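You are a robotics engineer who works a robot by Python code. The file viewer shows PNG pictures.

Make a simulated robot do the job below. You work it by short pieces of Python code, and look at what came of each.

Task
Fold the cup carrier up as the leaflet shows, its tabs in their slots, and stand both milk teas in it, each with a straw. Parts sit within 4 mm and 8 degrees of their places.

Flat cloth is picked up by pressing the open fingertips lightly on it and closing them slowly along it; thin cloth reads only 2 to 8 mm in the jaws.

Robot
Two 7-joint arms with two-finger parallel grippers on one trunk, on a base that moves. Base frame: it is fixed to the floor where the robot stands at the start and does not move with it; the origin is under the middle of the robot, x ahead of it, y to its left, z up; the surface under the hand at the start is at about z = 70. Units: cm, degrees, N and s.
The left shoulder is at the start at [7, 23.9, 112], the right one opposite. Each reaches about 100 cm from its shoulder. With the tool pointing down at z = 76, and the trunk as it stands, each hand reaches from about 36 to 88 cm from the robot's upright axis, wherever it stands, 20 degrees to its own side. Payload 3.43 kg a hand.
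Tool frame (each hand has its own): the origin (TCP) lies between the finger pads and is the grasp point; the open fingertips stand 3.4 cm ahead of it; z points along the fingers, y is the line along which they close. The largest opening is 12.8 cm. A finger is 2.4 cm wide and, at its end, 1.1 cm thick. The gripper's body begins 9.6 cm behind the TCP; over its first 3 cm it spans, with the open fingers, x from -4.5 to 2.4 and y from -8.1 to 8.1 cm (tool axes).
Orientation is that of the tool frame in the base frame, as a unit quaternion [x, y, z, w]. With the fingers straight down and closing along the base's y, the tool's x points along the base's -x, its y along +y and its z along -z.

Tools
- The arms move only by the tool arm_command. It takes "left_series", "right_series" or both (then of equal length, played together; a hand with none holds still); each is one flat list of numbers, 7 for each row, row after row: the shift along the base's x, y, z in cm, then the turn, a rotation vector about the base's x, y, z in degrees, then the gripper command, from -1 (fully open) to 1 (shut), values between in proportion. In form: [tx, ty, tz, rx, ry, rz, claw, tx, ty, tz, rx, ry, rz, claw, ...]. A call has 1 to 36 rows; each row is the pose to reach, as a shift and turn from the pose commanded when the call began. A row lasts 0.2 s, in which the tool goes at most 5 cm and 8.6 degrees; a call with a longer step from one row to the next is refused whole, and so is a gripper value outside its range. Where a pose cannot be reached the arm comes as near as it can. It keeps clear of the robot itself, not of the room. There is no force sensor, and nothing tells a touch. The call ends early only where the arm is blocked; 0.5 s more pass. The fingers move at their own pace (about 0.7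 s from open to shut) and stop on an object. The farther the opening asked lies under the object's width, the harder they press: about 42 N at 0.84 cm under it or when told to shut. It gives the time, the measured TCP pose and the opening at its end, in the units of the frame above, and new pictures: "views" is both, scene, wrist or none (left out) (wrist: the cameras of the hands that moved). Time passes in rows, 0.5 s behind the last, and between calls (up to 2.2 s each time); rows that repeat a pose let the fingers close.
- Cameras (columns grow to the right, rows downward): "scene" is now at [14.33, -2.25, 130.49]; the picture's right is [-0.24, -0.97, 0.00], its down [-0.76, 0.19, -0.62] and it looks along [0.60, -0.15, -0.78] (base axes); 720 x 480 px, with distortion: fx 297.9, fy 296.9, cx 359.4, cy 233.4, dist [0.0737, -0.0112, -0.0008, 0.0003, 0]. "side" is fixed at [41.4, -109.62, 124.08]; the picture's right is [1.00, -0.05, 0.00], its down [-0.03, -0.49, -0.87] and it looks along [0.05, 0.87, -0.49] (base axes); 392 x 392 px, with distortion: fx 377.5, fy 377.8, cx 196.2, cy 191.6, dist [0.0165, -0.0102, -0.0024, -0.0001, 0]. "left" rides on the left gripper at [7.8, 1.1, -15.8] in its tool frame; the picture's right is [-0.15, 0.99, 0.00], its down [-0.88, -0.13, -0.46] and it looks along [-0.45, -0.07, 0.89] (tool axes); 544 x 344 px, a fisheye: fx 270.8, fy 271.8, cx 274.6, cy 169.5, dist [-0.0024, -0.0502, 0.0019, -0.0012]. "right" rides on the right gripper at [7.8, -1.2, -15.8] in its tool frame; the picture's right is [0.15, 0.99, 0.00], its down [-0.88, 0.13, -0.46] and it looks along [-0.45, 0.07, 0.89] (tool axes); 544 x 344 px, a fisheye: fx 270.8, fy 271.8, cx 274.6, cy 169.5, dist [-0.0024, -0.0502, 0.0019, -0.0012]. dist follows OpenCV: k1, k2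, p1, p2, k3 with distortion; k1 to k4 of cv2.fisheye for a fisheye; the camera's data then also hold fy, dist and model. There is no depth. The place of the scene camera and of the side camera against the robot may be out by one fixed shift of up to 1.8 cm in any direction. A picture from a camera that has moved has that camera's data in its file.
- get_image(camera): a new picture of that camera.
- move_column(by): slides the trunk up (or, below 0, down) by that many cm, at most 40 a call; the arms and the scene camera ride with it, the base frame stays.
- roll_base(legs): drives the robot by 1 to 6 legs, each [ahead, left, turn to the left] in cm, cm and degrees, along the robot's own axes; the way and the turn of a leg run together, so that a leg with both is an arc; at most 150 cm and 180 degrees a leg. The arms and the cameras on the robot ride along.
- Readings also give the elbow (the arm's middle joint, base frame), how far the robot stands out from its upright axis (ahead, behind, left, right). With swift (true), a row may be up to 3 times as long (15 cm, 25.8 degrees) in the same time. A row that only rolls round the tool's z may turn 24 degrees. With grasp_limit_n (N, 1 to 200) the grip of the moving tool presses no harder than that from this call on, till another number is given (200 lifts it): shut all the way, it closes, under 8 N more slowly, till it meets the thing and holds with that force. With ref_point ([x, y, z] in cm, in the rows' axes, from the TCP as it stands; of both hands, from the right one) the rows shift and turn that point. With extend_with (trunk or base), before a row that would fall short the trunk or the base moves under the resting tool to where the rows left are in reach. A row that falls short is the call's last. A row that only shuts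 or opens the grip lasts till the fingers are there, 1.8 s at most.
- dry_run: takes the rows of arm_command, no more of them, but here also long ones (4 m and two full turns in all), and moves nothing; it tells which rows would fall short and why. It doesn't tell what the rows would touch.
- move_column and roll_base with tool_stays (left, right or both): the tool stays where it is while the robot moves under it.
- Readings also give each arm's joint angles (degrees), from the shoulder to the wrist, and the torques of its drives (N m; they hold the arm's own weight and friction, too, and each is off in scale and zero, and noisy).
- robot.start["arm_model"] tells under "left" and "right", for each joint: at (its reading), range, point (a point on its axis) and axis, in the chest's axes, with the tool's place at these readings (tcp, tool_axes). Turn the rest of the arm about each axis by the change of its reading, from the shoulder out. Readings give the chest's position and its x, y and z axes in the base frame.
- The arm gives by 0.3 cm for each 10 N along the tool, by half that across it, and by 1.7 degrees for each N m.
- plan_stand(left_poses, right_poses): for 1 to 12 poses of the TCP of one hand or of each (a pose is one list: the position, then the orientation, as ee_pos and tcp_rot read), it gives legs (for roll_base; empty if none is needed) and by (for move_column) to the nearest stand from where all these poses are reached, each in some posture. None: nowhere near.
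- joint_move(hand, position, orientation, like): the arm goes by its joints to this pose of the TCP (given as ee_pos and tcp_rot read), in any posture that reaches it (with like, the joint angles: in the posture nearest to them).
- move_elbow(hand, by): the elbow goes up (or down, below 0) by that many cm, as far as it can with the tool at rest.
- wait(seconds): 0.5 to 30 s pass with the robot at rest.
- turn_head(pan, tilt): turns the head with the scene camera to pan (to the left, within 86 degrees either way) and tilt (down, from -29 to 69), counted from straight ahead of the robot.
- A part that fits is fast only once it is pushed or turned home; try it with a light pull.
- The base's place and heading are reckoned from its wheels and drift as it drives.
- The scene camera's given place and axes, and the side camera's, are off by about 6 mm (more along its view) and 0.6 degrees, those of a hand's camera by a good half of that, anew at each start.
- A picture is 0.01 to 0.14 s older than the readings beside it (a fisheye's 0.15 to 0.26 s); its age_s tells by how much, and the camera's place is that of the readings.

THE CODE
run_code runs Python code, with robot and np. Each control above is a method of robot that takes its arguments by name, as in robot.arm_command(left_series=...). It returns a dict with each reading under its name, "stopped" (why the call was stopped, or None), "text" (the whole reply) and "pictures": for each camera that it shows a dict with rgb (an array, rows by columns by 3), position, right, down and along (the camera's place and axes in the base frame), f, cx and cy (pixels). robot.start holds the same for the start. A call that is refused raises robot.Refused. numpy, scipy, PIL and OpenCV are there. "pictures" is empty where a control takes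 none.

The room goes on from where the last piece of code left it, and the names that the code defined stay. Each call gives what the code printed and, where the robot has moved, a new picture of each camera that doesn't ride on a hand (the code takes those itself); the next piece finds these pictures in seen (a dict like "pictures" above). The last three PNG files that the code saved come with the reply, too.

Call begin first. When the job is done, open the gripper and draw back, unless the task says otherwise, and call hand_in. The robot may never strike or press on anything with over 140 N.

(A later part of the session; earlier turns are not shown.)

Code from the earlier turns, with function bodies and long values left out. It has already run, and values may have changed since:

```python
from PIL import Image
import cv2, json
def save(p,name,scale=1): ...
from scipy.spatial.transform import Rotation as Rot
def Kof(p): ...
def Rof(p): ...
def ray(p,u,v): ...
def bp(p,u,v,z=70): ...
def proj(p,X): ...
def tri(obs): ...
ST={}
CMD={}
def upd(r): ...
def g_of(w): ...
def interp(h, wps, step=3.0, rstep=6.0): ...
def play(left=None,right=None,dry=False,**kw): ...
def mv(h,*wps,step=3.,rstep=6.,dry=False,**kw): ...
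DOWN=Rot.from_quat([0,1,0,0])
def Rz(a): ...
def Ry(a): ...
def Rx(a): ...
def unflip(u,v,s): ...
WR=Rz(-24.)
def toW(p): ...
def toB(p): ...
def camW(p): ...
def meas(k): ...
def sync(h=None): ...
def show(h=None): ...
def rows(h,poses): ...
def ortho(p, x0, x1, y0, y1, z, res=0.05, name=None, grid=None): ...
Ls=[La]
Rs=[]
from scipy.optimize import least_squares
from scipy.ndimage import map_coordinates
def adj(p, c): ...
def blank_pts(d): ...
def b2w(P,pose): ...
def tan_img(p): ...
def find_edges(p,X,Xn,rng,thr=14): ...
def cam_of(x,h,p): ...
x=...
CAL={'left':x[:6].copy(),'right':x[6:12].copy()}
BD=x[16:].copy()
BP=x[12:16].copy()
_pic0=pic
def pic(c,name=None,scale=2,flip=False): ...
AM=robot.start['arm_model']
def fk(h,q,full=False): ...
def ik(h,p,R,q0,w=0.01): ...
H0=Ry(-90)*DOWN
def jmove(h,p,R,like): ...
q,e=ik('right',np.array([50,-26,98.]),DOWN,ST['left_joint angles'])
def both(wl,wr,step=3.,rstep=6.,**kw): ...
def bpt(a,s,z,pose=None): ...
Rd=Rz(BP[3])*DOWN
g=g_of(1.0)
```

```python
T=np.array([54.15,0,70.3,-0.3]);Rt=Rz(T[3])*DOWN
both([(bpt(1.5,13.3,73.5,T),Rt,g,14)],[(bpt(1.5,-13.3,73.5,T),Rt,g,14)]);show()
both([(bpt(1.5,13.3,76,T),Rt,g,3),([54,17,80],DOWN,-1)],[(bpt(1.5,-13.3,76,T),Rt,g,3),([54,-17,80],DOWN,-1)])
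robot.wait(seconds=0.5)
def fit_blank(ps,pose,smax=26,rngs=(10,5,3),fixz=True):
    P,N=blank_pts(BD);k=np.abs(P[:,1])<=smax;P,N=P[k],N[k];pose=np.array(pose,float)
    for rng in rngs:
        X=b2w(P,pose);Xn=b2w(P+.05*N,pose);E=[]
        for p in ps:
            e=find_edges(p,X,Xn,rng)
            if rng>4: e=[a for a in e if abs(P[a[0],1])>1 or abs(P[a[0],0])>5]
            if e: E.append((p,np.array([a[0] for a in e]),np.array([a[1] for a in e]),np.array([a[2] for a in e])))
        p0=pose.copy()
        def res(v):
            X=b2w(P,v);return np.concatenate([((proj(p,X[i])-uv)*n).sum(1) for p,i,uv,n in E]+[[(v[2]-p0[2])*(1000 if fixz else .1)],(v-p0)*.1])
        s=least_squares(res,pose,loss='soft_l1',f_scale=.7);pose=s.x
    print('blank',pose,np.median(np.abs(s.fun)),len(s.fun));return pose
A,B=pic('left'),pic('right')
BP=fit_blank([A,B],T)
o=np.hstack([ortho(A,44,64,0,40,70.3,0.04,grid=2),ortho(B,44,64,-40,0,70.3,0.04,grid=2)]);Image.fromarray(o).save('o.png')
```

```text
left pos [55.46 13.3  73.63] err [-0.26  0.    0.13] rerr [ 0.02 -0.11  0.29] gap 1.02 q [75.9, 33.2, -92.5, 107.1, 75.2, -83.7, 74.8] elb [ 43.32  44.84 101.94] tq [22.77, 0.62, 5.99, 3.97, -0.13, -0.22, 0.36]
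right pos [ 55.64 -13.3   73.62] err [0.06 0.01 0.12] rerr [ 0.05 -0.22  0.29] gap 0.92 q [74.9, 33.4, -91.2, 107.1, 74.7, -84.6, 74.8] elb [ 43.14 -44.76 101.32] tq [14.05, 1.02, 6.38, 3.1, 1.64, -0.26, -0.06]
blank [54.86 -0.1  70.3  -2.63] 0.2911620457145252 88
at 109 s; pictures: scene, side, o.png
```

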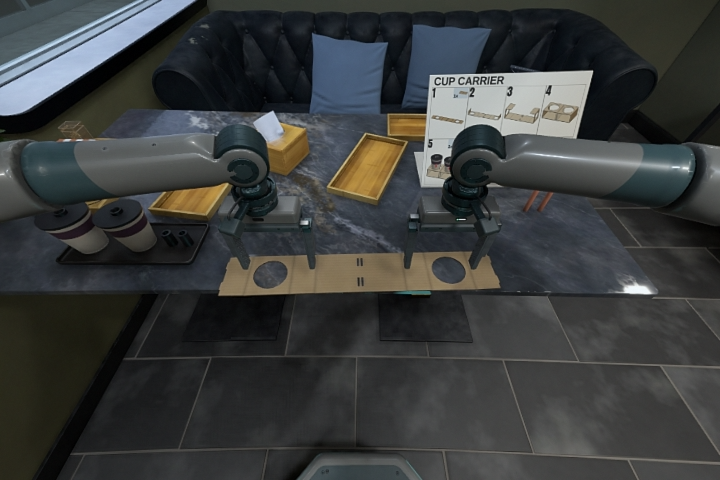

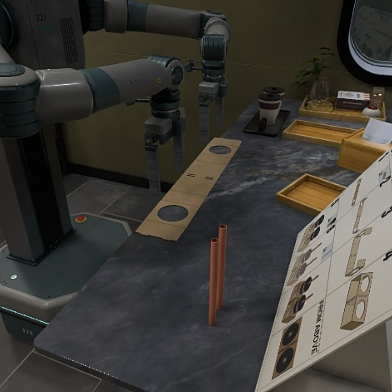

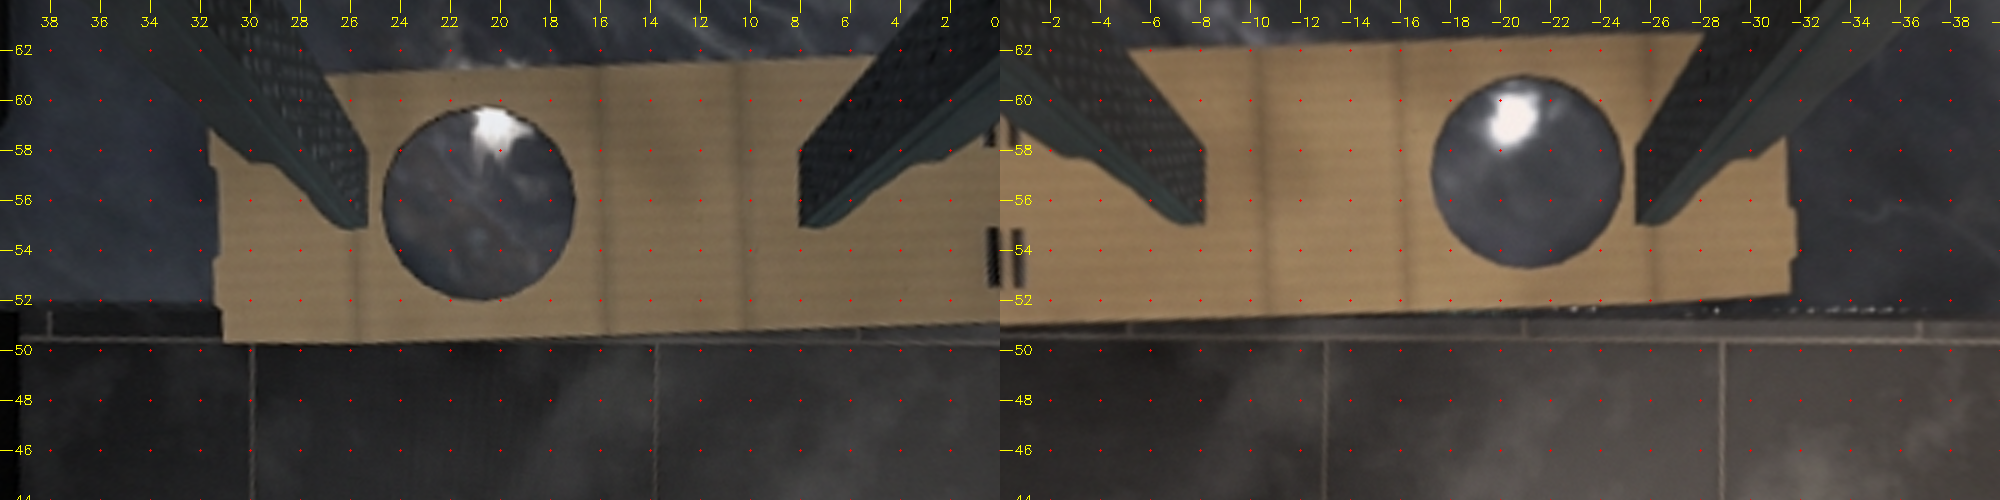

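```python
BP=fit_blank([A,B],[56.55,-0.1,70.3,1.7])
g=g_of(1.0);Rt=Rz(-0.3)*DOWN
xs=BP[0]+5.43+1.2+1.5
both([([xs,13.3,78],Rt,g),([xs,13.3,74.2],Rt,g,3),([xs,13.3,73.42],Rt,g,3)],[([xs,-13.3,78],Rt,g),([xs,-13.3,74.2],Rt,g,3),([xs,-13.3,73.42],Rt,g,3)]);show()
xe=54.1+5.43+1.2
both([([xe+.15+.07,13.3,73.45],Rt,g,12)],[([xe-.07,-13.3,73.45],Rt,g,12)]);show()
both([([xe+1,13.3,73.7],Rt,g,2),([xe+1,13.3,77],Rt,g),([58,17,82],DOWN,-1)],[([xe+1,-13.3,73.7],Rt,g,2),([xe+1,-13.3,77],Rt,g),([58,-17,82],DOWN,-1)])
robot.wait(seconds=0.5)
A,B=pic('left'),pic('right')
BP=fit_blank([A,B],[54.1,-.1,70.3,-.3])
o=np.hstack([ortho(A,44,64,0,40,70.3,0.04,grid=2),ortho(B,44,64,-40,0,70.3,0.04,grid=2)]);Image.fromarray(o).save('o.png')
```

```text
blank [56.49 -0.11 70.3   1.79] 0.31234388553607595 354
left pos [64.35 13.38 73.56] err [-0.27  0.08  0.14] rerr [-0.11 -0.02  0.17] gap 0.98 q [77.6, 27.8, -91.7, 88.8, 78.9, -82.2, 61.6] elb [ 45.35  41.21 102.33] tq [27.83, 0.54, 7.62, 2.58, -0.64, 0.04, 0.33]
right pos [ 64.6  -13.57  73.48] err [-0.02 -0.27  0.06] rerr [0.07 0.25 0.17] gap 0.92 q [76.3, 28.1, -89.6, 88.5, 77.9, -83.6, 61.3] elb [ 45.29 -41.18 101.76] tq [21.07, 1.34, 11.83, 2.4, 0.26, 0.12, -0.12]
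left pos [60.83 13.51 73.42] err [-0.12  0.21 -0.03] rerr [0.   0.   0.17] gap 0.98 q [76.7, 30.4, -91.8, 96.5, 77.3, -82.7, 66.9] elb [ 44.42  43.09 102.23] tq [25.98, 0.45, 7.92, 2.29, -0.55, -0.01, 0.3]
right pos [ 60.56 -13.42  73.37] err [-0.1  -0.12 -0.08] rerr [0.18 0.27 0.17] gap 0.92 q [75.6, 30.7, -90.4, 97.1, 76.5, -83.7, 67.4] elb [ 44.07 -42.93 101.94] tq [19.24, 1.61, 11.63, 2.26, 0.12, 0.2, -0.11]
blank [54.14  0.04 70.3  -0.49] 0.27663237131775475 374
at 117 s; pictures: scene, side, o.png
```

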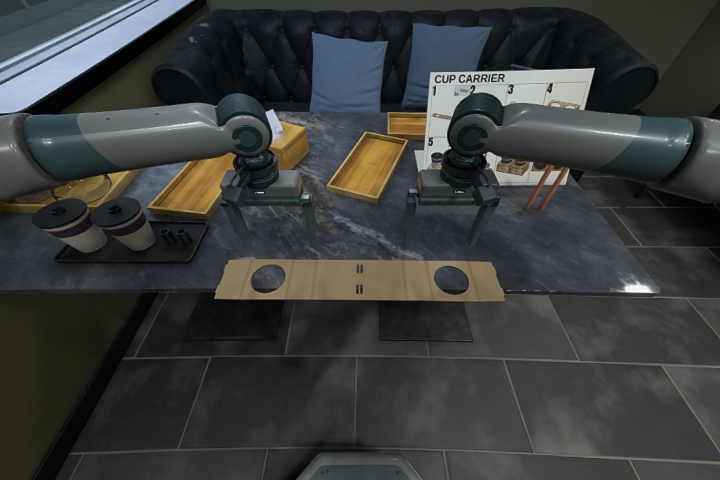

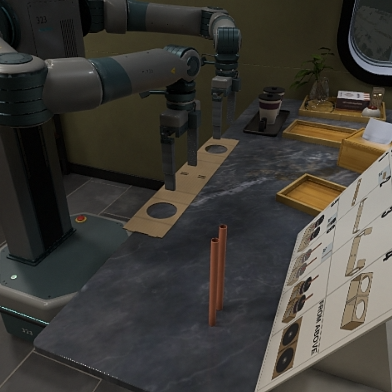

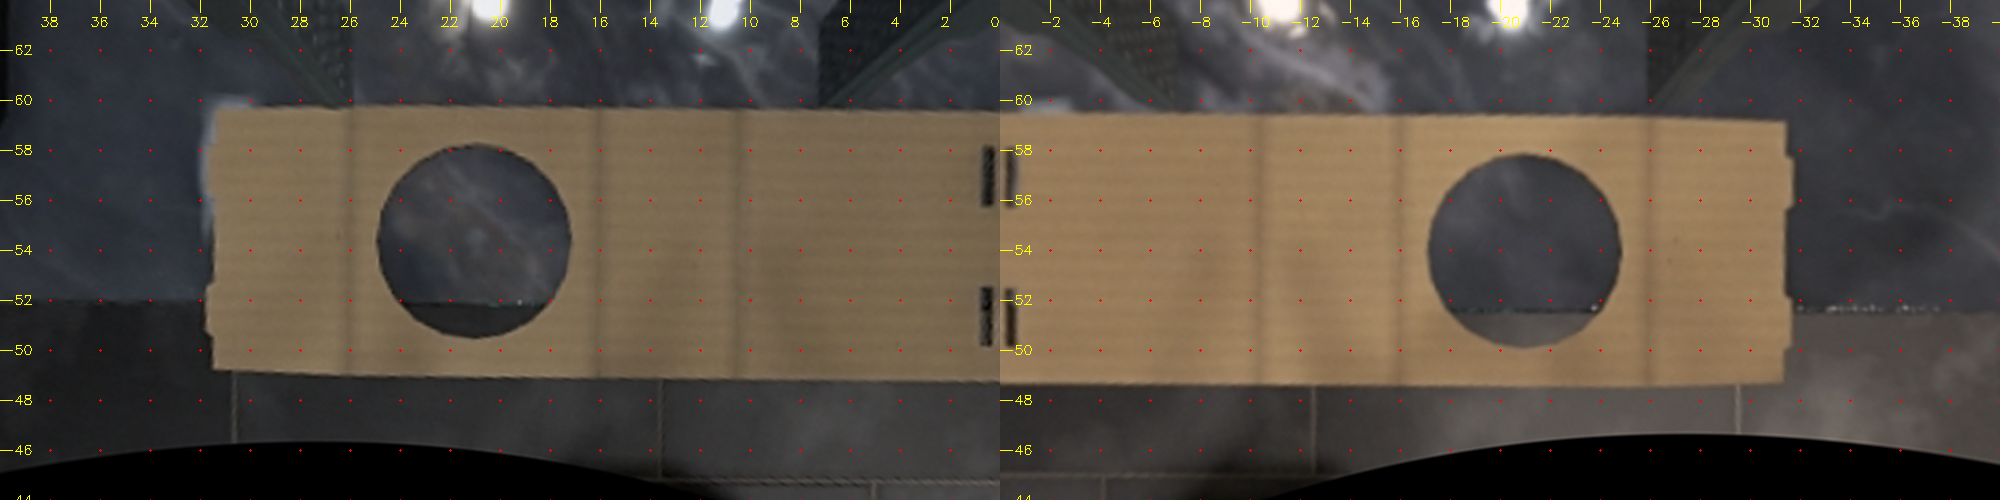

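```python
def profile(p,pose,ss,aa):
    P=np.array([(a,s) for s in ss for a in aa]);uv=proj(p,b2w(P,pose));I=p['rgb'][...,0].astype(float)
    return map_coordinates(I,[uv[:,1],uv[:,0]],order=1).reshape(len(ss),len(aa)).mean(1)
pose0=np.array([60.12,-0.04,70.27,4.19])
for p,pose,sg in((A,BP,1),(B,BP,-1),(adj(Ls[0],CAL['left']),pose0,1),(adj(Rs[0],CAL['right']),pose0,-1)):
    o=[]
    for c in(10.4,16,26):
        ss=sg*np.arange(c-.7,c+.7,.02);v=profile(p,pose,ss,np.arange(-4.5,4.6,.25));v=np.linspace(v[:5].mean(),v[-5:].mean(),len(v))-v;w=np.clip(v-.4*v.max(),0,None);o.append((w*ss).sum()/w.sum())
    for aa in(np.arange(-1.2,1.2,.2),np.r_[np.arange(-3.4,-2.2,.2),np.arange(2.2,3.4,.2)]):
        ss=sg*np.arange(30.8,32.4,.02);v=profile(p,pose,ss,aa);o.append(ss[np.argmin(np.abs(v-(v[:8].mean()+v[-8:].mean())/2))])
    print(np.array(o))
C3,C2,C1,CE,CT=10.43,16.0,26.0,31.43,31.73
ZM=70.15
SG={'left':1,'right':-1}
def Rtool(h,phi,cam='outer'):
    # tool z along the crease axis; phi: panel angle; camera on the panel's outer or inner end
    sg=SG[h];off=-90 if cam=='outer' else 90
    return Rz(BP[3])*Rx(sg*(phi+off+180))*H0
def P3(h,a,s,z): return bpt(a,SG[h]*s,z)
print(Rtool('left',0).as_matrix(),Rtool('right',0).as_matrix(),Rtool('left',90).as_matrix())
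AT=-3.15-3.4   # TCP across the blank: fingertips at a=-3.15
def approach(h):
    sg=SG[h];Ro=Rtool(h,0)
    return [([57,sg*24,80],Ry(-35)*DOWN,g_of(3)),([52,sg*27,78],Ry(-80)*DOWN),([44,sg*28,75],Ry(-90)*DOWN),(P3(h,AT-4,29,72),Ro),(P3(h,AT-4,29,ZM),Ro)]
both(approach('left'),approach('right'),dry=True)
```

```text
[10.44 16.02 26.   31.44 31.78]
[-10.39 -16.   -25.97 -31.42 -31.72]
[10.37 16.   26.05 31.52 31.82]
[-10.41 -16.02 -25.99 -31.4  -31.5 ]
[[ 0.01  0.    1.  ]
 [ 1.    0.   -0.01]
 [-0.    1.   -0.  ]] [[-0.01 -0.    1.  ]
 [-1.    0.   -0.01]
 [-0.   -1.   -0.  ]] [[-0.   -0.01  1.  ]
 [ 0.   -1.   -0.01]
 [ 1.    0.    0.  ]]
every row is in reach
at 117 s; pictures: scene, side
```

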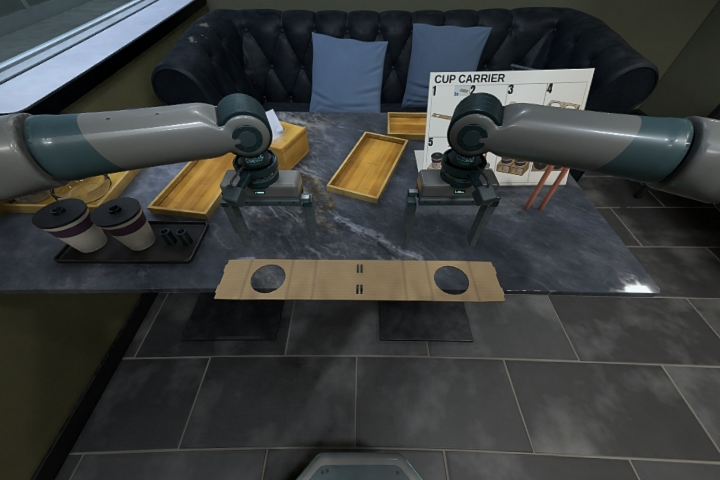

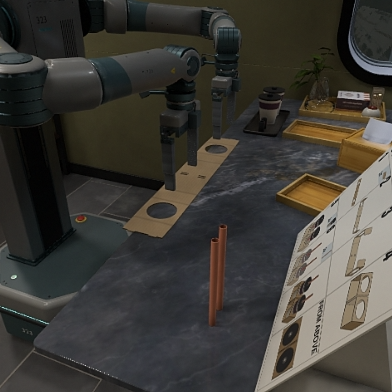

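```python
C3=10.41
both(approach('left'),approach('right'));show()
robot.wait(seconds=0.5)
def upright(p,scale=2):
    # rotate the picture so that world up is up
    up=Rof(p).T@np.array([0,0,1.]);ang=np.degrees(np.arctan2(up[0],-up[1]))
    k=int(round(ang/90))%4
    im=Image.fromarray(np.rot90(p['rgb'],k).copy());return im.resize((im.width*scale,im.height*scale),Image.LANCZOS)
def front(p,X,y0,y1,z0,z1,res=0.03,grid=2):
    ys=np.arange(y1,y0,-res);zs=np.arange(z1,z0,-res);Y,Z=np.meshgrid(ys,zs)
    P=np.stack([X-Y.ravel()*np.tan(np.radians(BP[3])),Y.ravel(),Z.ravel()],1);uv=proj(p,P).astype(np.float32).reshape(Y.shape+(2,))
    im=cv2.remap(p['rgb'],uv[...,0],uv[...,1],cv2.INTER_CUBIC)
    im=(255*(im/255.)**0.7).astype(np.uint8)
    if grid:
        for z in np.arange(np.ceil(z0/grid)*grid,z1,grid):
            v=int(round((z1-z)/res));cv2.putText(im,'%g'%z,(2,v+4),0,0.45,(255,255,0),1)
            for y in np.arange(np.ceil(y0/grid)*grid,y1,grid): cv2.circle(im,(int(round((y1-y)/res)),v),1,(255,0,0),-1)
        for y in np.arange(np.ceil(y0/grid)*grid,y1,grid): cv2.putText(im,'%g'%y,(int(round((y1-y)/res))-8,14),0,0.45,(255,255,0),1)
    return im
def sv(im,name='o.png'): (im if isinstance(im,Image.Image) else Image.fromarray(im)).save(name)
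A,B=pic('left'),pic('right')
sv(np.hstack([np.array(upright(A)),np.array(upright(B))]))
```

```text
left pos [43.65 29.23 70.13] err [-0.18  0.1  -0.02] rerr [0.13 0.2  0.08] gap 3.0 q [38.0, 55.2, -116.4, 123.0, -69.5, -95.5, 28.2] elb [22.16 57.4  89.02] tq [10.75, 9.83, 1.89, 7.11, -1.75, -0.56, 0.32]
right pos [ 43.5  -28.88  70.05] err [ 0.16 -0.02 -0.1 ] rerr [-0.02  0.11  0.01] gap 3.03 q [36.4, 54.6, -115.0, 123.0, -69.6, -96.6, 27.2] elb [ 22.23 -57.07  88.2 ] tq [6.51, 8.52, 4.2, 5.47, -1.1, -0.42, -0.13]
at 126 s; pictures: scene, side, o.png
```

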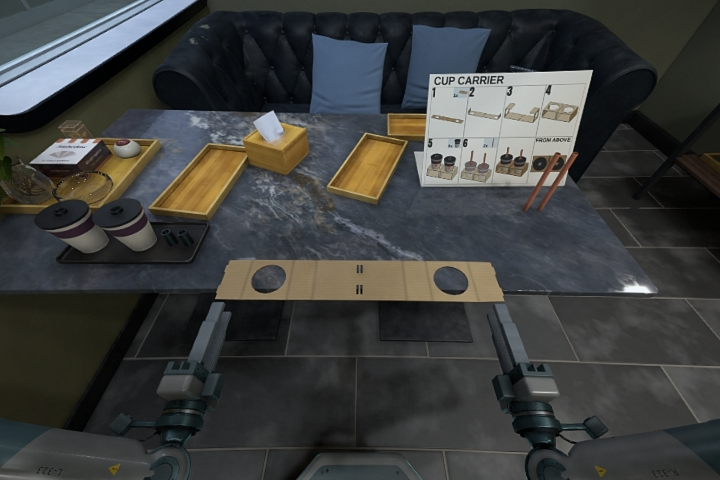

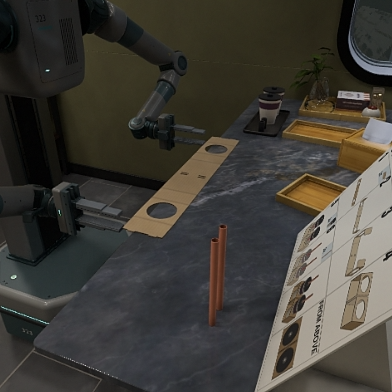

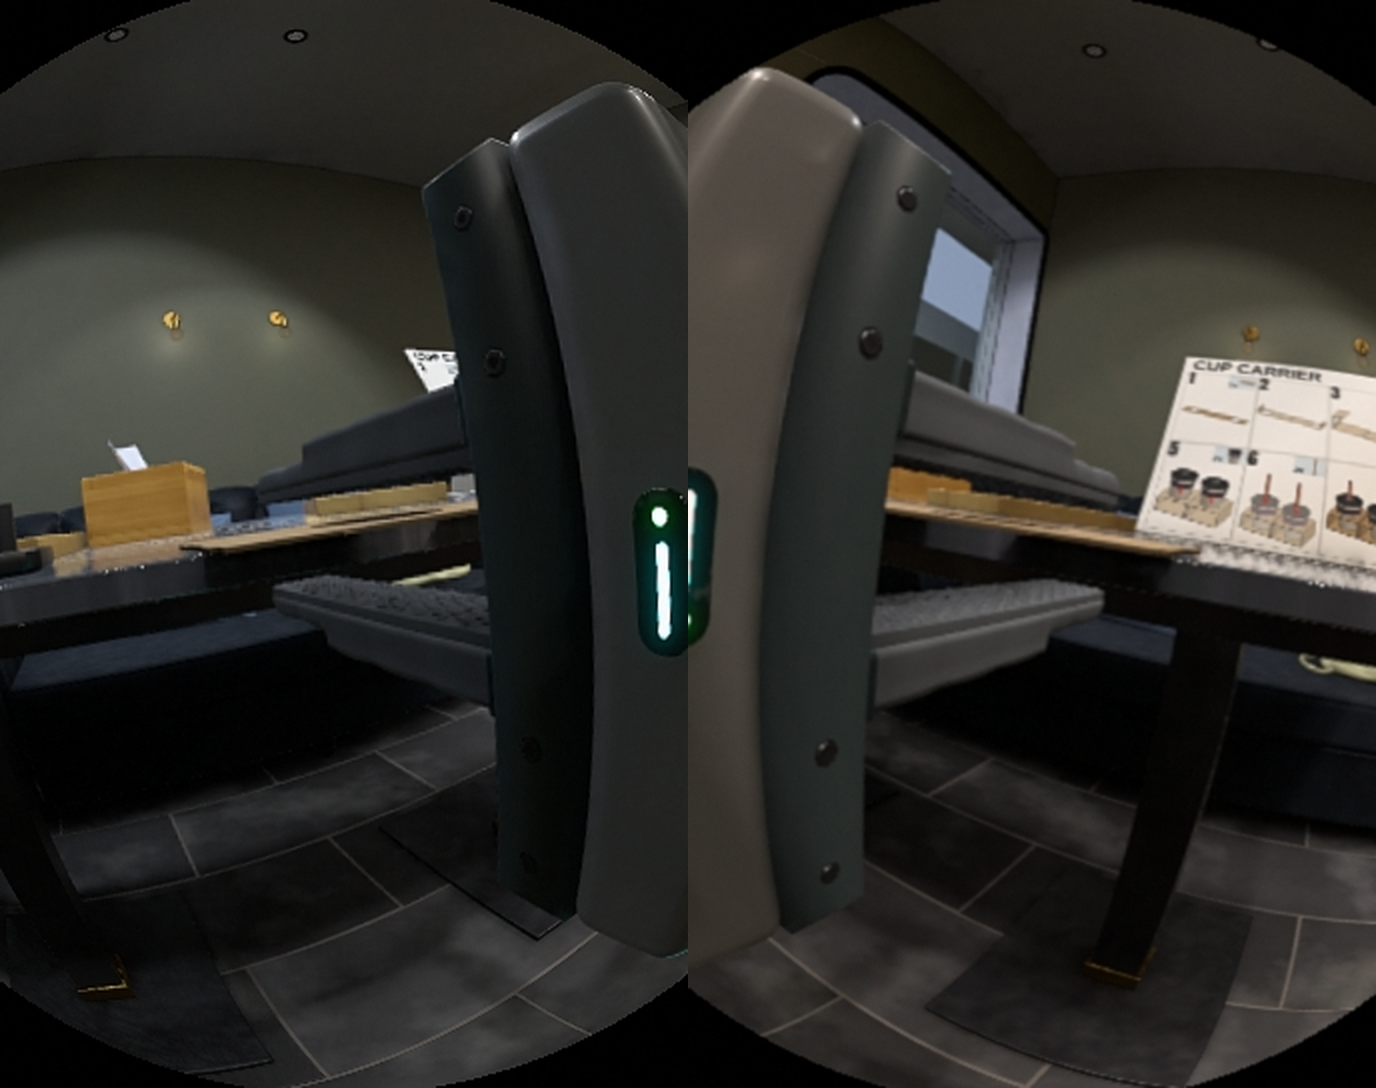

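```python
def arc(h,cs,cz,r,ph0,ph1,a=None,cam='outer',dphi=5,g=None):
    a=AT if a is None else a
    n=max(1,int(np.ceil(abs(ph1-ph0)/dphi)))
    return [(P3(h,a,cs+r*np.cos(np.radians(f)),cz+r*np.sin(np.radians(f))),Rtool(h,f,cam),g,1) for f in np.linspace(ph0,ph1,n+1)[1:]]
h='left'
mv(h,(P3(h,AT,29,ZM),None,None,4));show(h)
mv(h,(None,None,g_of(1.0),2),(None,None,1.,4),grasp_limit_n=20);show(h)
mv(h,*arc(h,C1,ZM,3,0,45));show(h)
A=pic('left');sv(upright(A))
```

```text
left pos [47.64 29.21 70.26] err [-0.2   0.12  0.11] rerr [0.18 0.27 0.26] gap 3.0 q [41.4, 54.4, -114.6, 120.2, -65.2, -91.9, 29.8] elb [24.19 57.13 89.65] tq [12.24, 9.16, 2.87, 7.35, -1.61, -0.46, 0.28]
left pos [47.67 29.25 70.21] err [-0.17  0.15  0.06] rerr [ 0.13  0.2  -0.28] gap 0.2 q [41.4, 54.6, -114.6, 120.0, -65.5, -91.3, 30.1] elb [23.97 57.5  90.07] tq [12.19, 9.13, 2.41, 6.79, -1.82, -0.5, 0.31]
left pos [47.73 28.16 72.4 ] err [-0.1  -0.06  0.13] rerr [-0.36 -0.06  0.  ] gap 0.2 q [44.7, 54.1, -117.1, 124.0, -64.0, -94.1, -17.3] elb [24.85 56.99 90.57] tq [11.06, 8.8, 2.39, 6.26, -1.44, -0.25, 0.16]
at 131 s; pictures: scene, side, o.png
```

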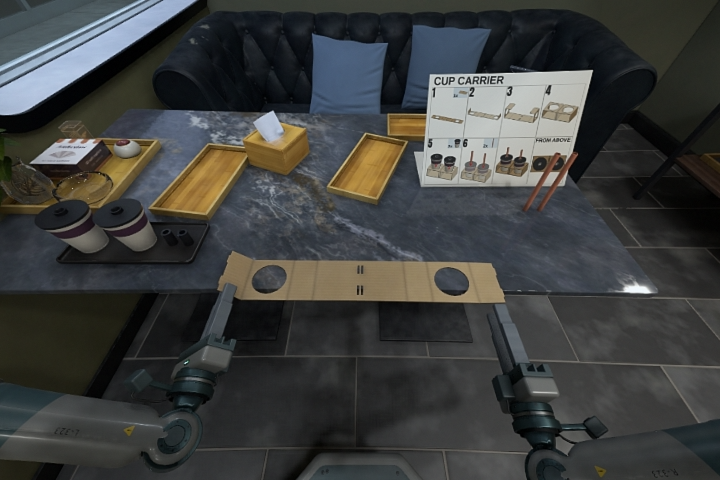

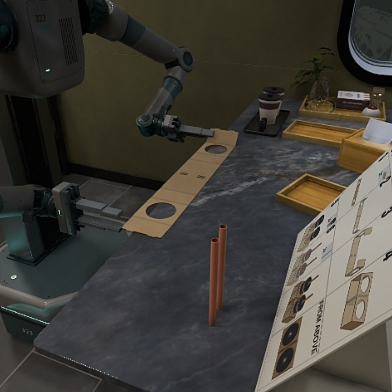

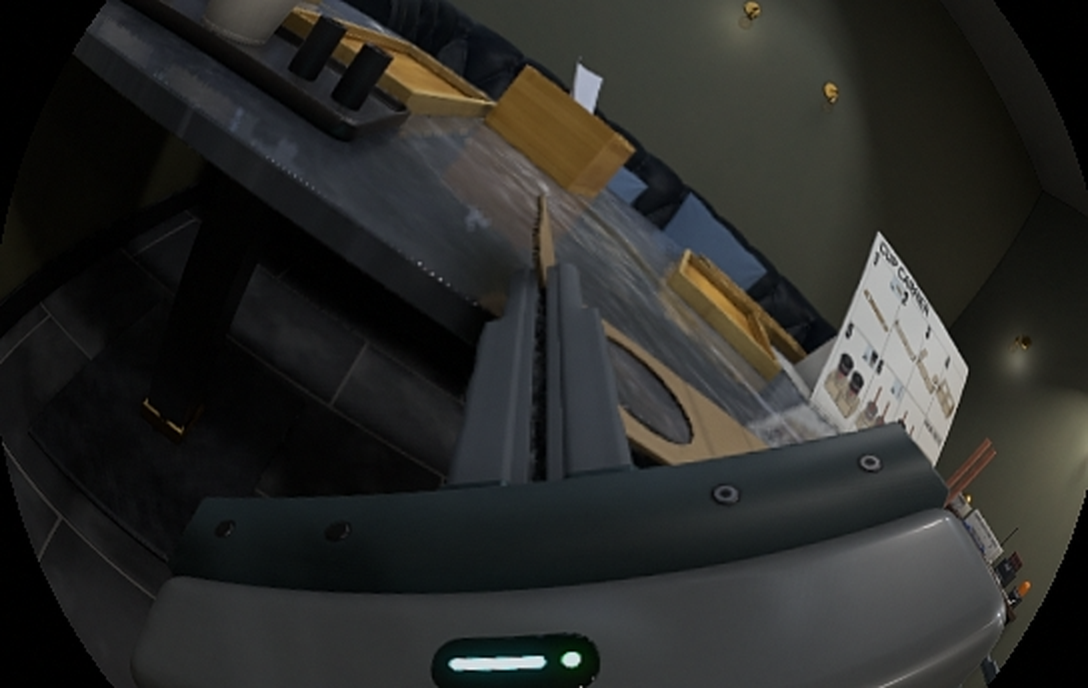

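```python
mv(h,*arc(h,C1,ZM,3,45,90));show(h)
mv(h,(None,None,g_of(4.5),5));robot.wait(seconds=1.5)
A=pic('left');sv(upright(A));sv(front(A,BP[0]-5.3,16,36,66,80,0.02),'o2.png')
```

```text
left pos [47.61 26.1  73.34] err [-0.2   0.01  0.19] rerr [-0.36 -0.24 -0.24] gap 0.2 q [45.4, 51.7, -117.5, 125.6, -63.2, -96.2, -65.2] elb [26.48 55.72 89.84] tq [11.01, 7.14, 0.88, 6.45, -0.57, 0.08, 0.21]
at 137 s; pictures: scene, side, o.png, o2.png
```

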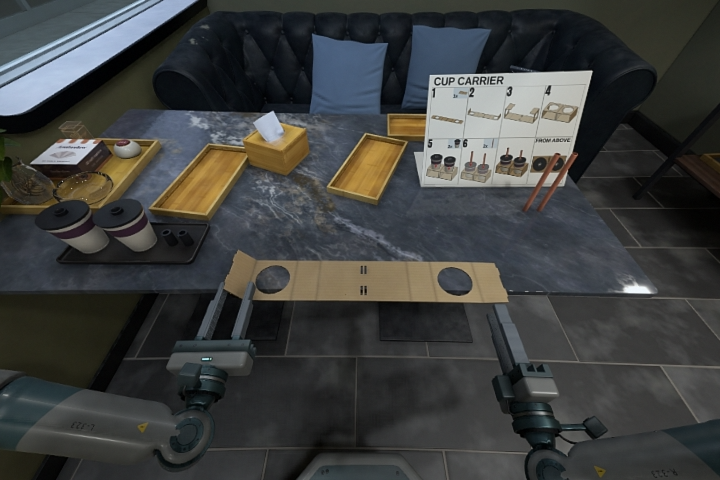

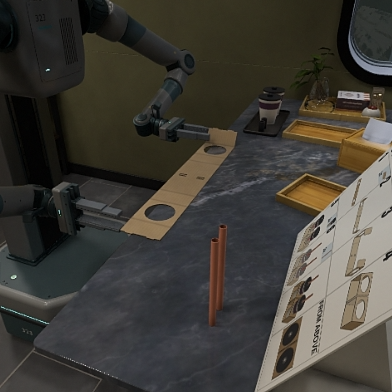

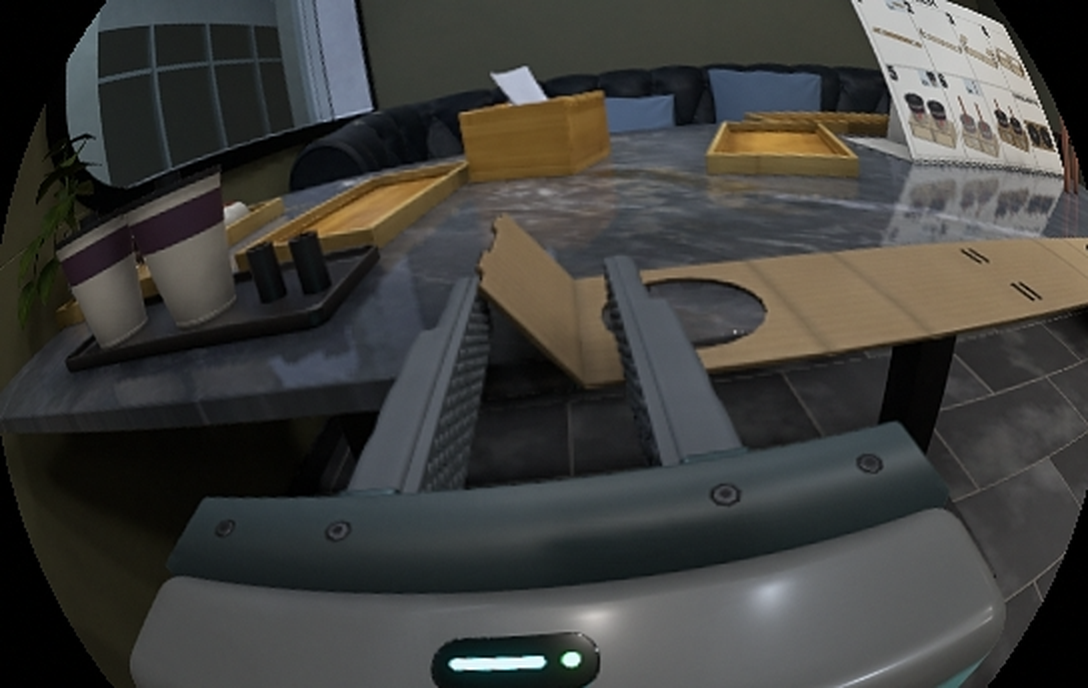

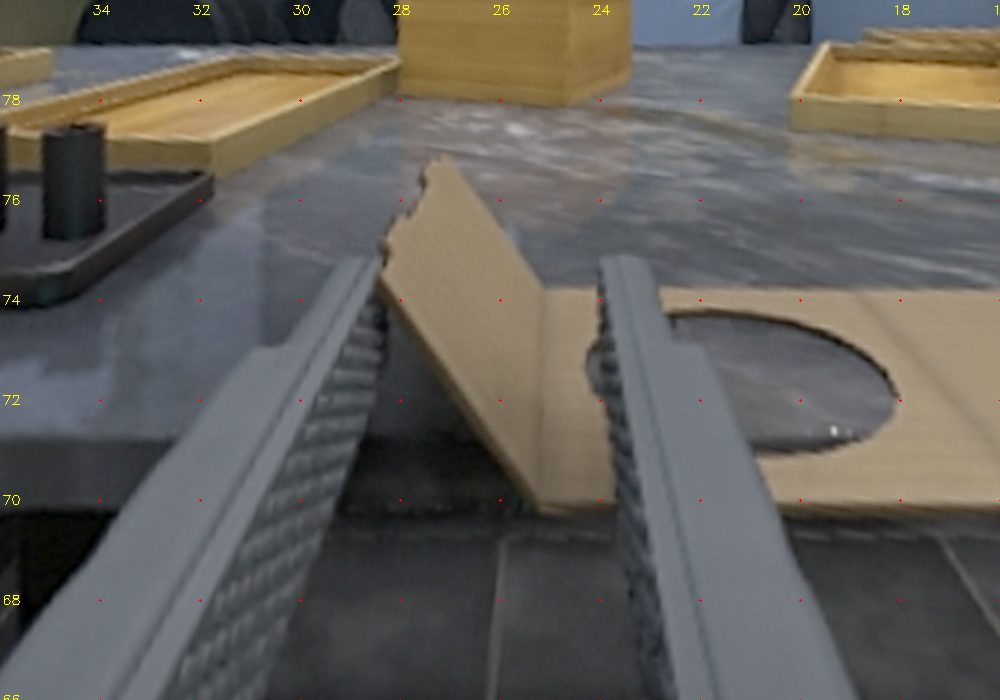

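```python
TH=0.15;HW=5.43;LW,LT,LF=C2-C3,C1-C2,CE-C1
# state: x,y,yaw, left(wall,top,flap), right(wall,top,flap)  (relative crease angles)
def panels(v):
    Rb=Rz(v[2]).as_matrix();o=np.array([v[0],v[1],ZM]);ea=Rb[:,0];ez=np.array([0,0,1.]);out=[]
    out.append(dict(n='base',o=o-Rb[:,1]*C3,u=Rb[:,1],nn=ez,L=2*C3,ea=ea))
    for sg,an in((1,v[3:6]),(-1,v[6:9])):
        es=Rb[:,1]*sg;p=o+es*C3;f=0
        for nm,L,d in zip(('wall','top','flap'),(LW,LT,LF),an):
            f+=np.radians(d);u=es*np.cos(f)+ez*np.sin(f);nn=-es*np.sin(f)+ez*np.cos(f)
            out.append(dict(n=nm,o=p,u=u,nn=nn,L=L,ea=ea,sg=sg));p=p+u*L
    return out
def samples():
    S=[]  # panel idx,a,l,na,nl
    for k,(nm,L) in enumerate([('base',2*C3)]+[('wall',LW),('top',LT),('flap',LF)]*2):
        for e in(1,-1):
            for l in np.arange(.6,L-.3,.5): S.append((k,e*(HW-(0.2*l/L if nm=='flap' else 0)),l,e,0))
        if nm=='top':
            for t in np.radians(np.arange(0,360,10)): S.append((k,3.86*np.cos(t),5+3.86*np.sin(t),-np.cos(t),-np.sin(t)))
        if nm=='flap':
            for a in(-4.8,-4.3,-1.3,-.7,0,.7,1.3,4.3,4.8): S.append((k,a,L,0,1))
            for a in(-3.3,-2.8,-2.3,2.3,2.8,3.3): S.append((k,a,L+.3,0,1))
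        if nm=='base':
            for sg in(1,-1):
                for sa in(1,-1):
                    for t in(-.7,0,.7):
                        for e in(1,-1): S.append((k,sa*2.81+t,C3+sg*.46+e*.23,0,-e))
    return np.array(S)
SM=samples()
def mpts(v,cam,idx=None,d=0):
    Pn=panels(v);S=SM if idx is None else SM[idx];k=S[:,0].astype(int)
    O=np.array([p['o'] for p in Pn]);U=np.array([p['u'] for p in Pn]);Nn=np.array([p['nn'] for p in Pn])
    side=np.sign(((cam-O)*Nn).sum(1))
    return O[k]+Pn[0]['ea']*(S[:,1]+d*S[:,3])[:,None]+U[k]*(S[:,2]+d*S[:,4])[:,None]+Nn[k]*(side[k]*TH)[:,None]
def visible(v,p,X):
    cam=p['position'];ok=np.ones(len(X),bool);k=SM[:,0].astype(int)
    for j,q in enumerate(panels(v)):
        D=X-cam;t=((q['o']-cam)@q['nn'])/(D@q['nn']+1e-9);H=cam+D*t[:,None]-q['o'];a=H@q['ea'];l=H@q['u']
        hit=(t>0)&(t<1)&(np.abs(a)<HW+.3)&(l>-.3)&(l<q['L']+.3)&(k!=j)
        if q['n']=='top': hit&=np.hypot(a,l-5)>3.6
        ok&=~hit
        graz=np.abs(D@q['nn'])/np.linalg.norm(D,axis=1)<0.09
        ok&=~(graz&(k==j))
    return ok
def fit_model(ps,v,free=range(9),rngs=(8,5,3,2.5),thr=9,pr=True):
    v=np.array(v,float);free=list(free)
    for rng in rngs:
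        E=[]
        for p in ps:
            X=mpts(v,p['position']);Xn=mpts(v,p['position'],d=.05);ok=visible(v,p,X)
            if rng>4: ok&=~((SM[:,0]==0)&(SM[:,3]==0))
            ii=np.where(ok)[0];e=find_edges(p,X[ii],Xn[ii],rng,thr)
            if e: E.append((p,ii[[a[0] for a in e]],np.array([a[1] for a in e]),np.array([a[2] for a in e])))
        v0=v.copy();wt=np.array([1,1,.5,.1,.1,.1,.1,.1,.1])[free]
        def res(z):
            w=v0.copy();w[free]=z
            return np.concatenate([((proj(p,mpts(w,p['position'],i))-uv)*n).sum(1) for p,i,uv,n in E]+[(z-v0[free])*wt])
        s=least_squares(res,v[free],loss='cauchy',f_scale=.8);v[free]=s.x
    if pr: print('model',v,'med',np.median(np.abs(s.fun)).round(2),np.bincount(np.concatenate([SM[e[1],0] for e in E]).astype(int),minlength=7))
    return v
def overlay(p,v,scale=2):
    im=cv2.resize((255*(p['rgb']/255.)**.8).astype(np.uint8),None,fx=scale,fy=scale,interpolation=cv2.INTER_CUBIC)
    X=mpts(v,p['position']);ok=visible(v,p,X)
    for u,w in (proj(p,X[ok])+.5)*scale-.5:
        if 0<u<im.shape[1] and 0<w<im.shape[0]: cv2.circle(im,(int(round(u)),int(round(w))),1,(255,0,0),-1)
    up=Rof(p).T@np.array([0,0,1.]);k=int(round(np.degrees(np.arctan2(up[0],-up[1]))/90))%4
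    return np.rot90(im,k).copy()
V=fit_model([A],[53.8,-.9,-.5,0,0,55,0,0,0],free=[0,1,2,5])
sv(overlay(A,V,3))
```

```text
model [53.55 -0.74 -0.66  0.    0.   55.07  0.    0.    0.  ] med 0.17 [52 20 52 32  0  0  0]
at 137 s; pictures: o.png
```

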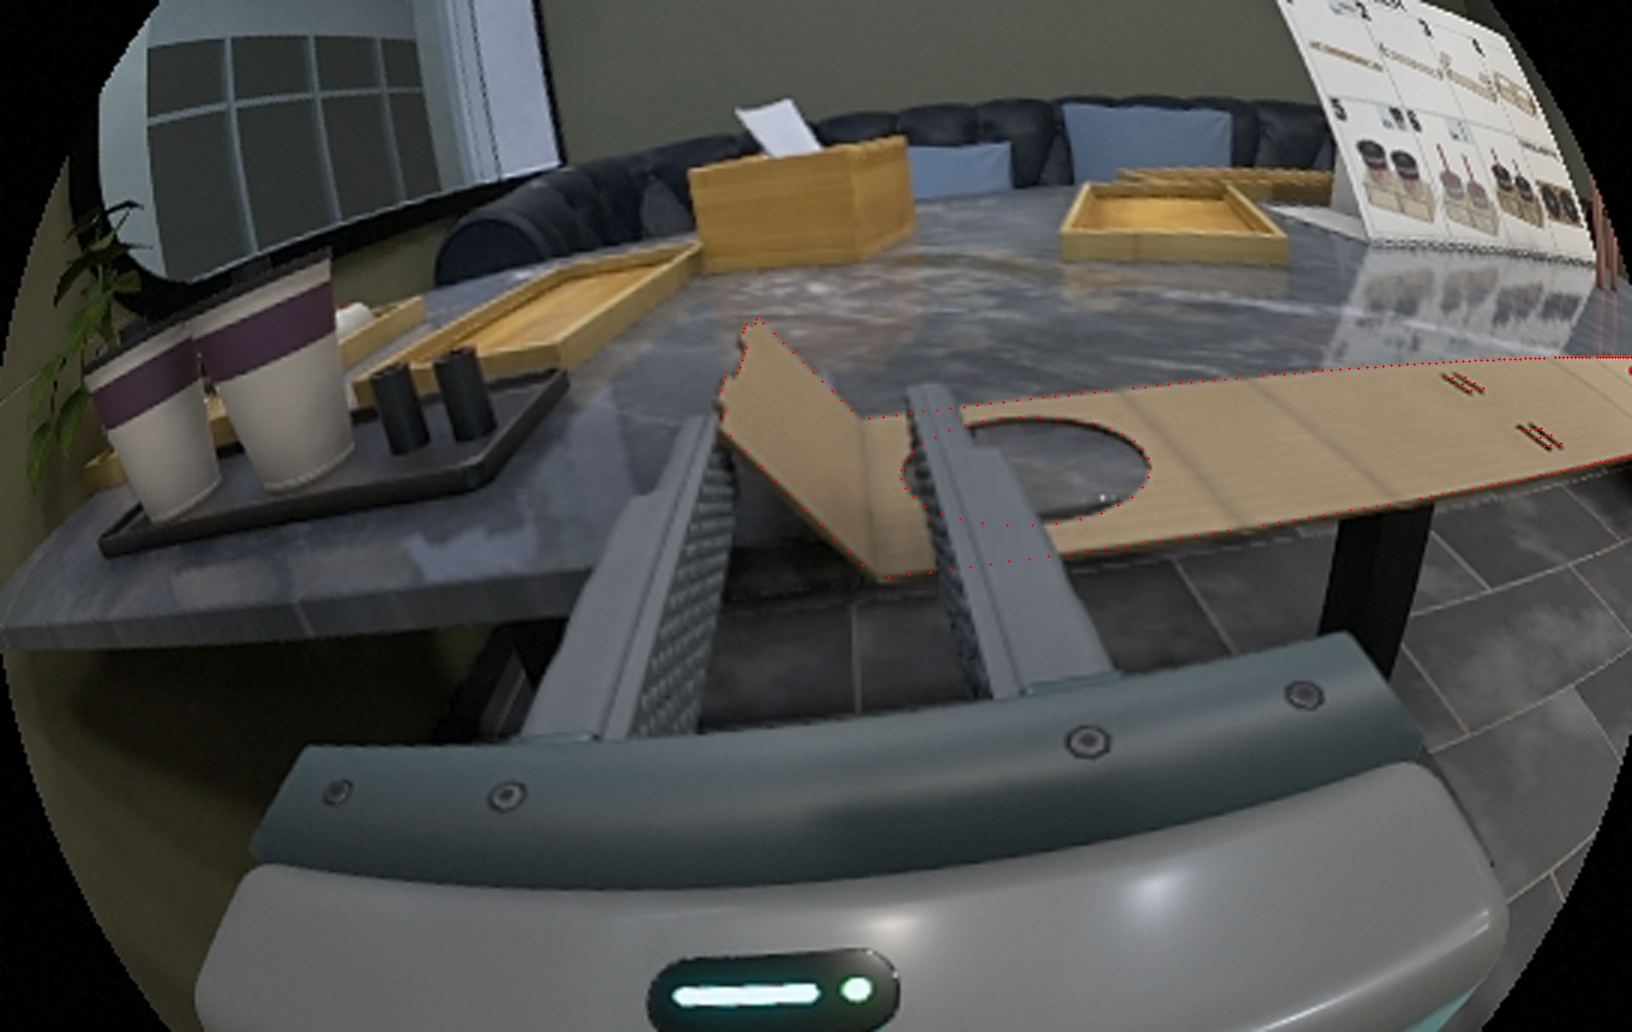

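```python
def setBP(v):
    global BP;BP=np.array([v[0],v[1],70.3,v[2]])
def at(h,cs,cz,r,f,a=None,cam='outer'):
    return P3(h,AT if a is None else a,cs+r*np.cos(np.radians(f)),cz+r*np.sin(np.radians(f))),Rtool(h,f,cam)
setBP(V);a_=AT+.3
mv(h,at(h,C1,ZM,3.4,60,a_)+(g_of(3.5),4));robot.wait(seconds=1)
A=pic('left');V=fit_model([A],V,free=[0,1,2,5]);sv(overlay(A,V,2))
```

```text
model [53.59 -1.05 -0.44  0.    0.   68.52  0.    0.    0.  ] med 0.26 [48 10 36  0 10 19  0]
at 139 s; pictures: scene, side, o.png
```

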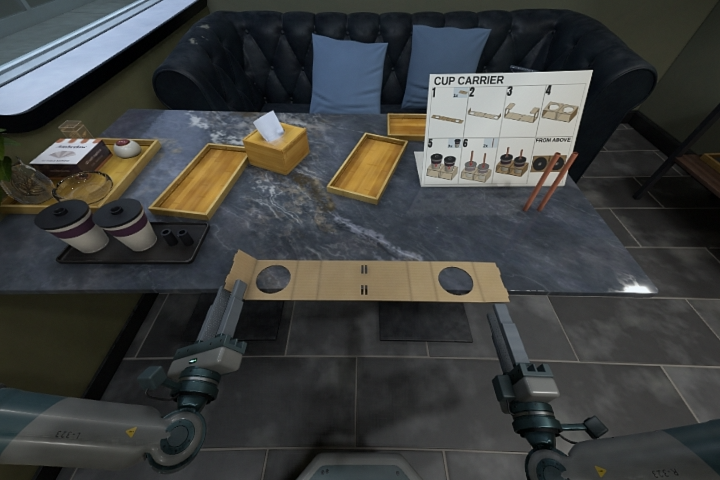

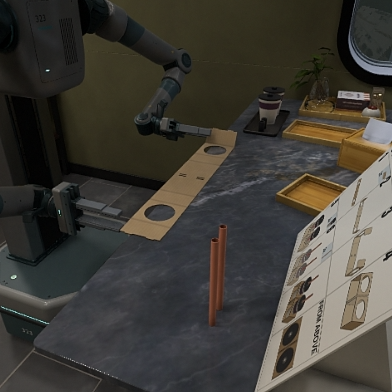

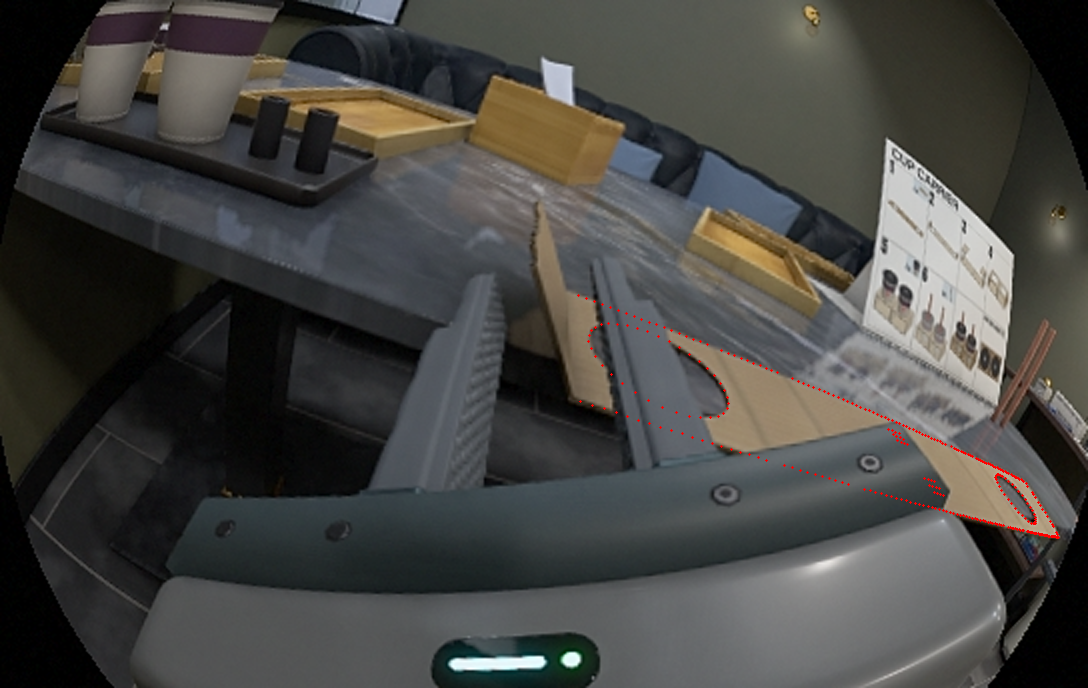

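```python
V[5]=55;V=fit_model([A],V,free=[0,1,2]);setBP(V)
f1=front(A,BP[0]-5.3,18,32,68,78,0.02)
mv(h,at(h,C1,ZM,3.2,55,a_)+(g_of(1.5),3),(None,None,g_of(.8),2),(None,None,1.,4));show(h)
mv(h,*arc(h,C1,ZM,3.2,55,120,a_));show(h)
A2=pic('left');f2=front(A2,BP[0]-5.3,18,32,68,78,0.02)
mv(h,(None,None,None,2),*arc(h,C1,ZM,3.2,120,85,a_),(None,None,g_of(3.5),5));robot.wait(seconds=1)
A=pic('left');f3=front(A,BP[0]-5.3,18,32,68,78,0.02);sv(np.hstack([f1,f2,f3]))
```

```text
model [53.58 -1.07 -0.44  0.    0.   55.    0.    0.    0.  ] med 0.29 [49 10 35  0 10 19  0]
left pos [47.35 26.96 72.87] err [-0.2   0.14  0.1 ] rerr [ 0.14  0.43 -0.08] gap 0.18 q [42.0, 53.7, -113.5, 125.6, -64.1, -93.2, -30.9] elb [24.21 56.47 89.3 ] tq [12.34, 8.7, 2.66, 7.33, -1.81, -0.48, 0.3]
left pos [47.39 23.39 73.1 ] err [-0.12  0.01  0.18] rerr [0.07 0.04 0.37] gap 0.18 q [42.3, 48.1, -114.1, 125.7, -62.7, -97.5, -99.7] elb [26.35 53.98 87.54] tq [11.92, 6.9, 1.67, 7.19, -1.01, -0.24, 0.25]
at 149 s; pictures: scene, side
```

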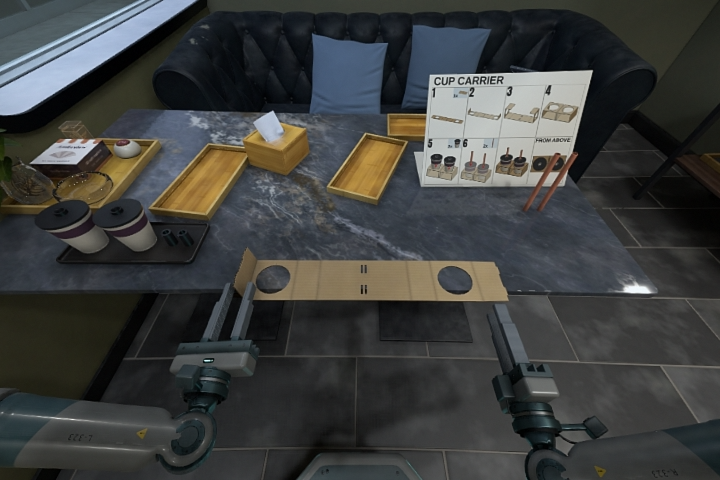

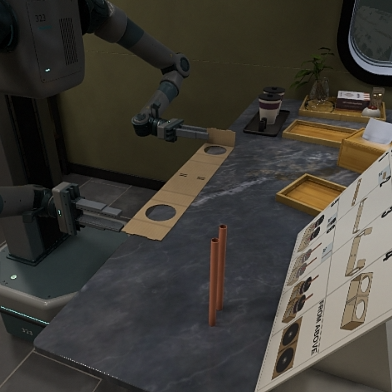

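View /workdir/runs/start0/o.png

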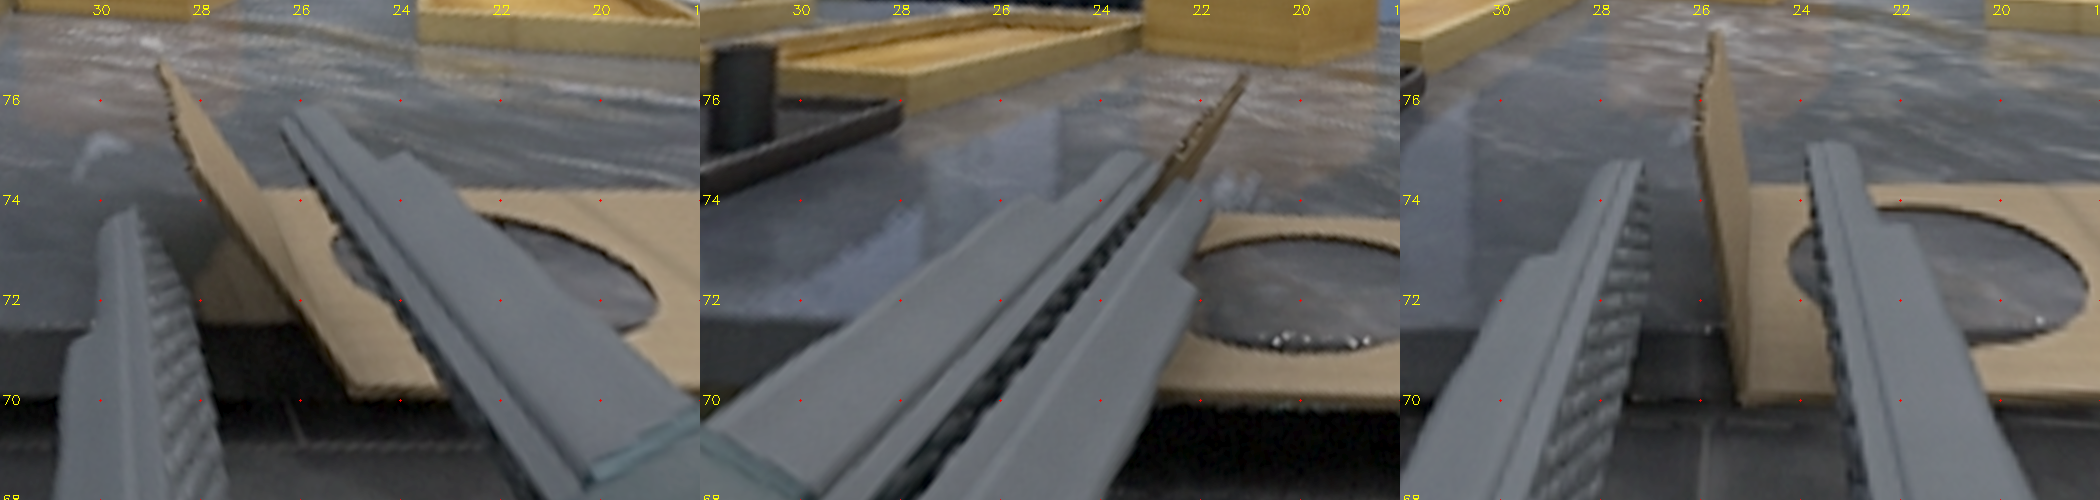

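```python
V[5]=80;V=fit_model([A],V,free=[0,1,2]);setBP(V)
def fold(h,cs,r,f0,f1,fend,a,cam='outer',cz=ZM,gopen=3.5,dx=0):
    mv(h,at(h,cs,cz,r,f0,a,cam)+(g_of(1.5),3),(None,None,g_of(.8),2),(None,None,1.,4),grasp_limit_n=20)
    gp=ST[h+'_finger_gap']
    mv(h,*arc(h,cs,cz,r,f0,f1,a,cam));show(h)
    mv(h,(None,None,None,2),*arc(h,cs,cz,r,f1,fend,a,cam),(None,None,g_of(gopen),5))
fold(h,C1,3.2,80,131,90,a_)
mv(h,(P3(h,a_-4.5,C1,74),None,None,3),(P3(h,a_-4.5,C1-6,75),None,g_of(10),3));robot.wait(seconds=.6)
A=pic('left');V[5]=90;V=fit_model([A],V,free=[0,1,2,5]);sv(overlay(A,V,3))
```

```text
model [53.26 -0.89 -1.01  0.    0.   80.    0.    0.    0.  ] med 0.49 [56 20 40  1  0  0  0]
left pos [47.19 23.12 72.69] err [-0.25  0.    0.12] rerr [-0.08  0.08  0.03] gap 0.19 q [42.8, 48.0, -115.1, 125.2, -63.1, -97.2, -109.8] elb [26.84 54.03 87.47] tq [11.7, 7.13, 2.06, 7.25, -1.41, -0.45, 0.18]
model [53.33 -0.8  -1.23  0.    0.   91.44  0.    0.    0.  ] med 0.22 [94 12 73 27 10  6  0]
at 160 s; pictures: scene, side, o.png
```

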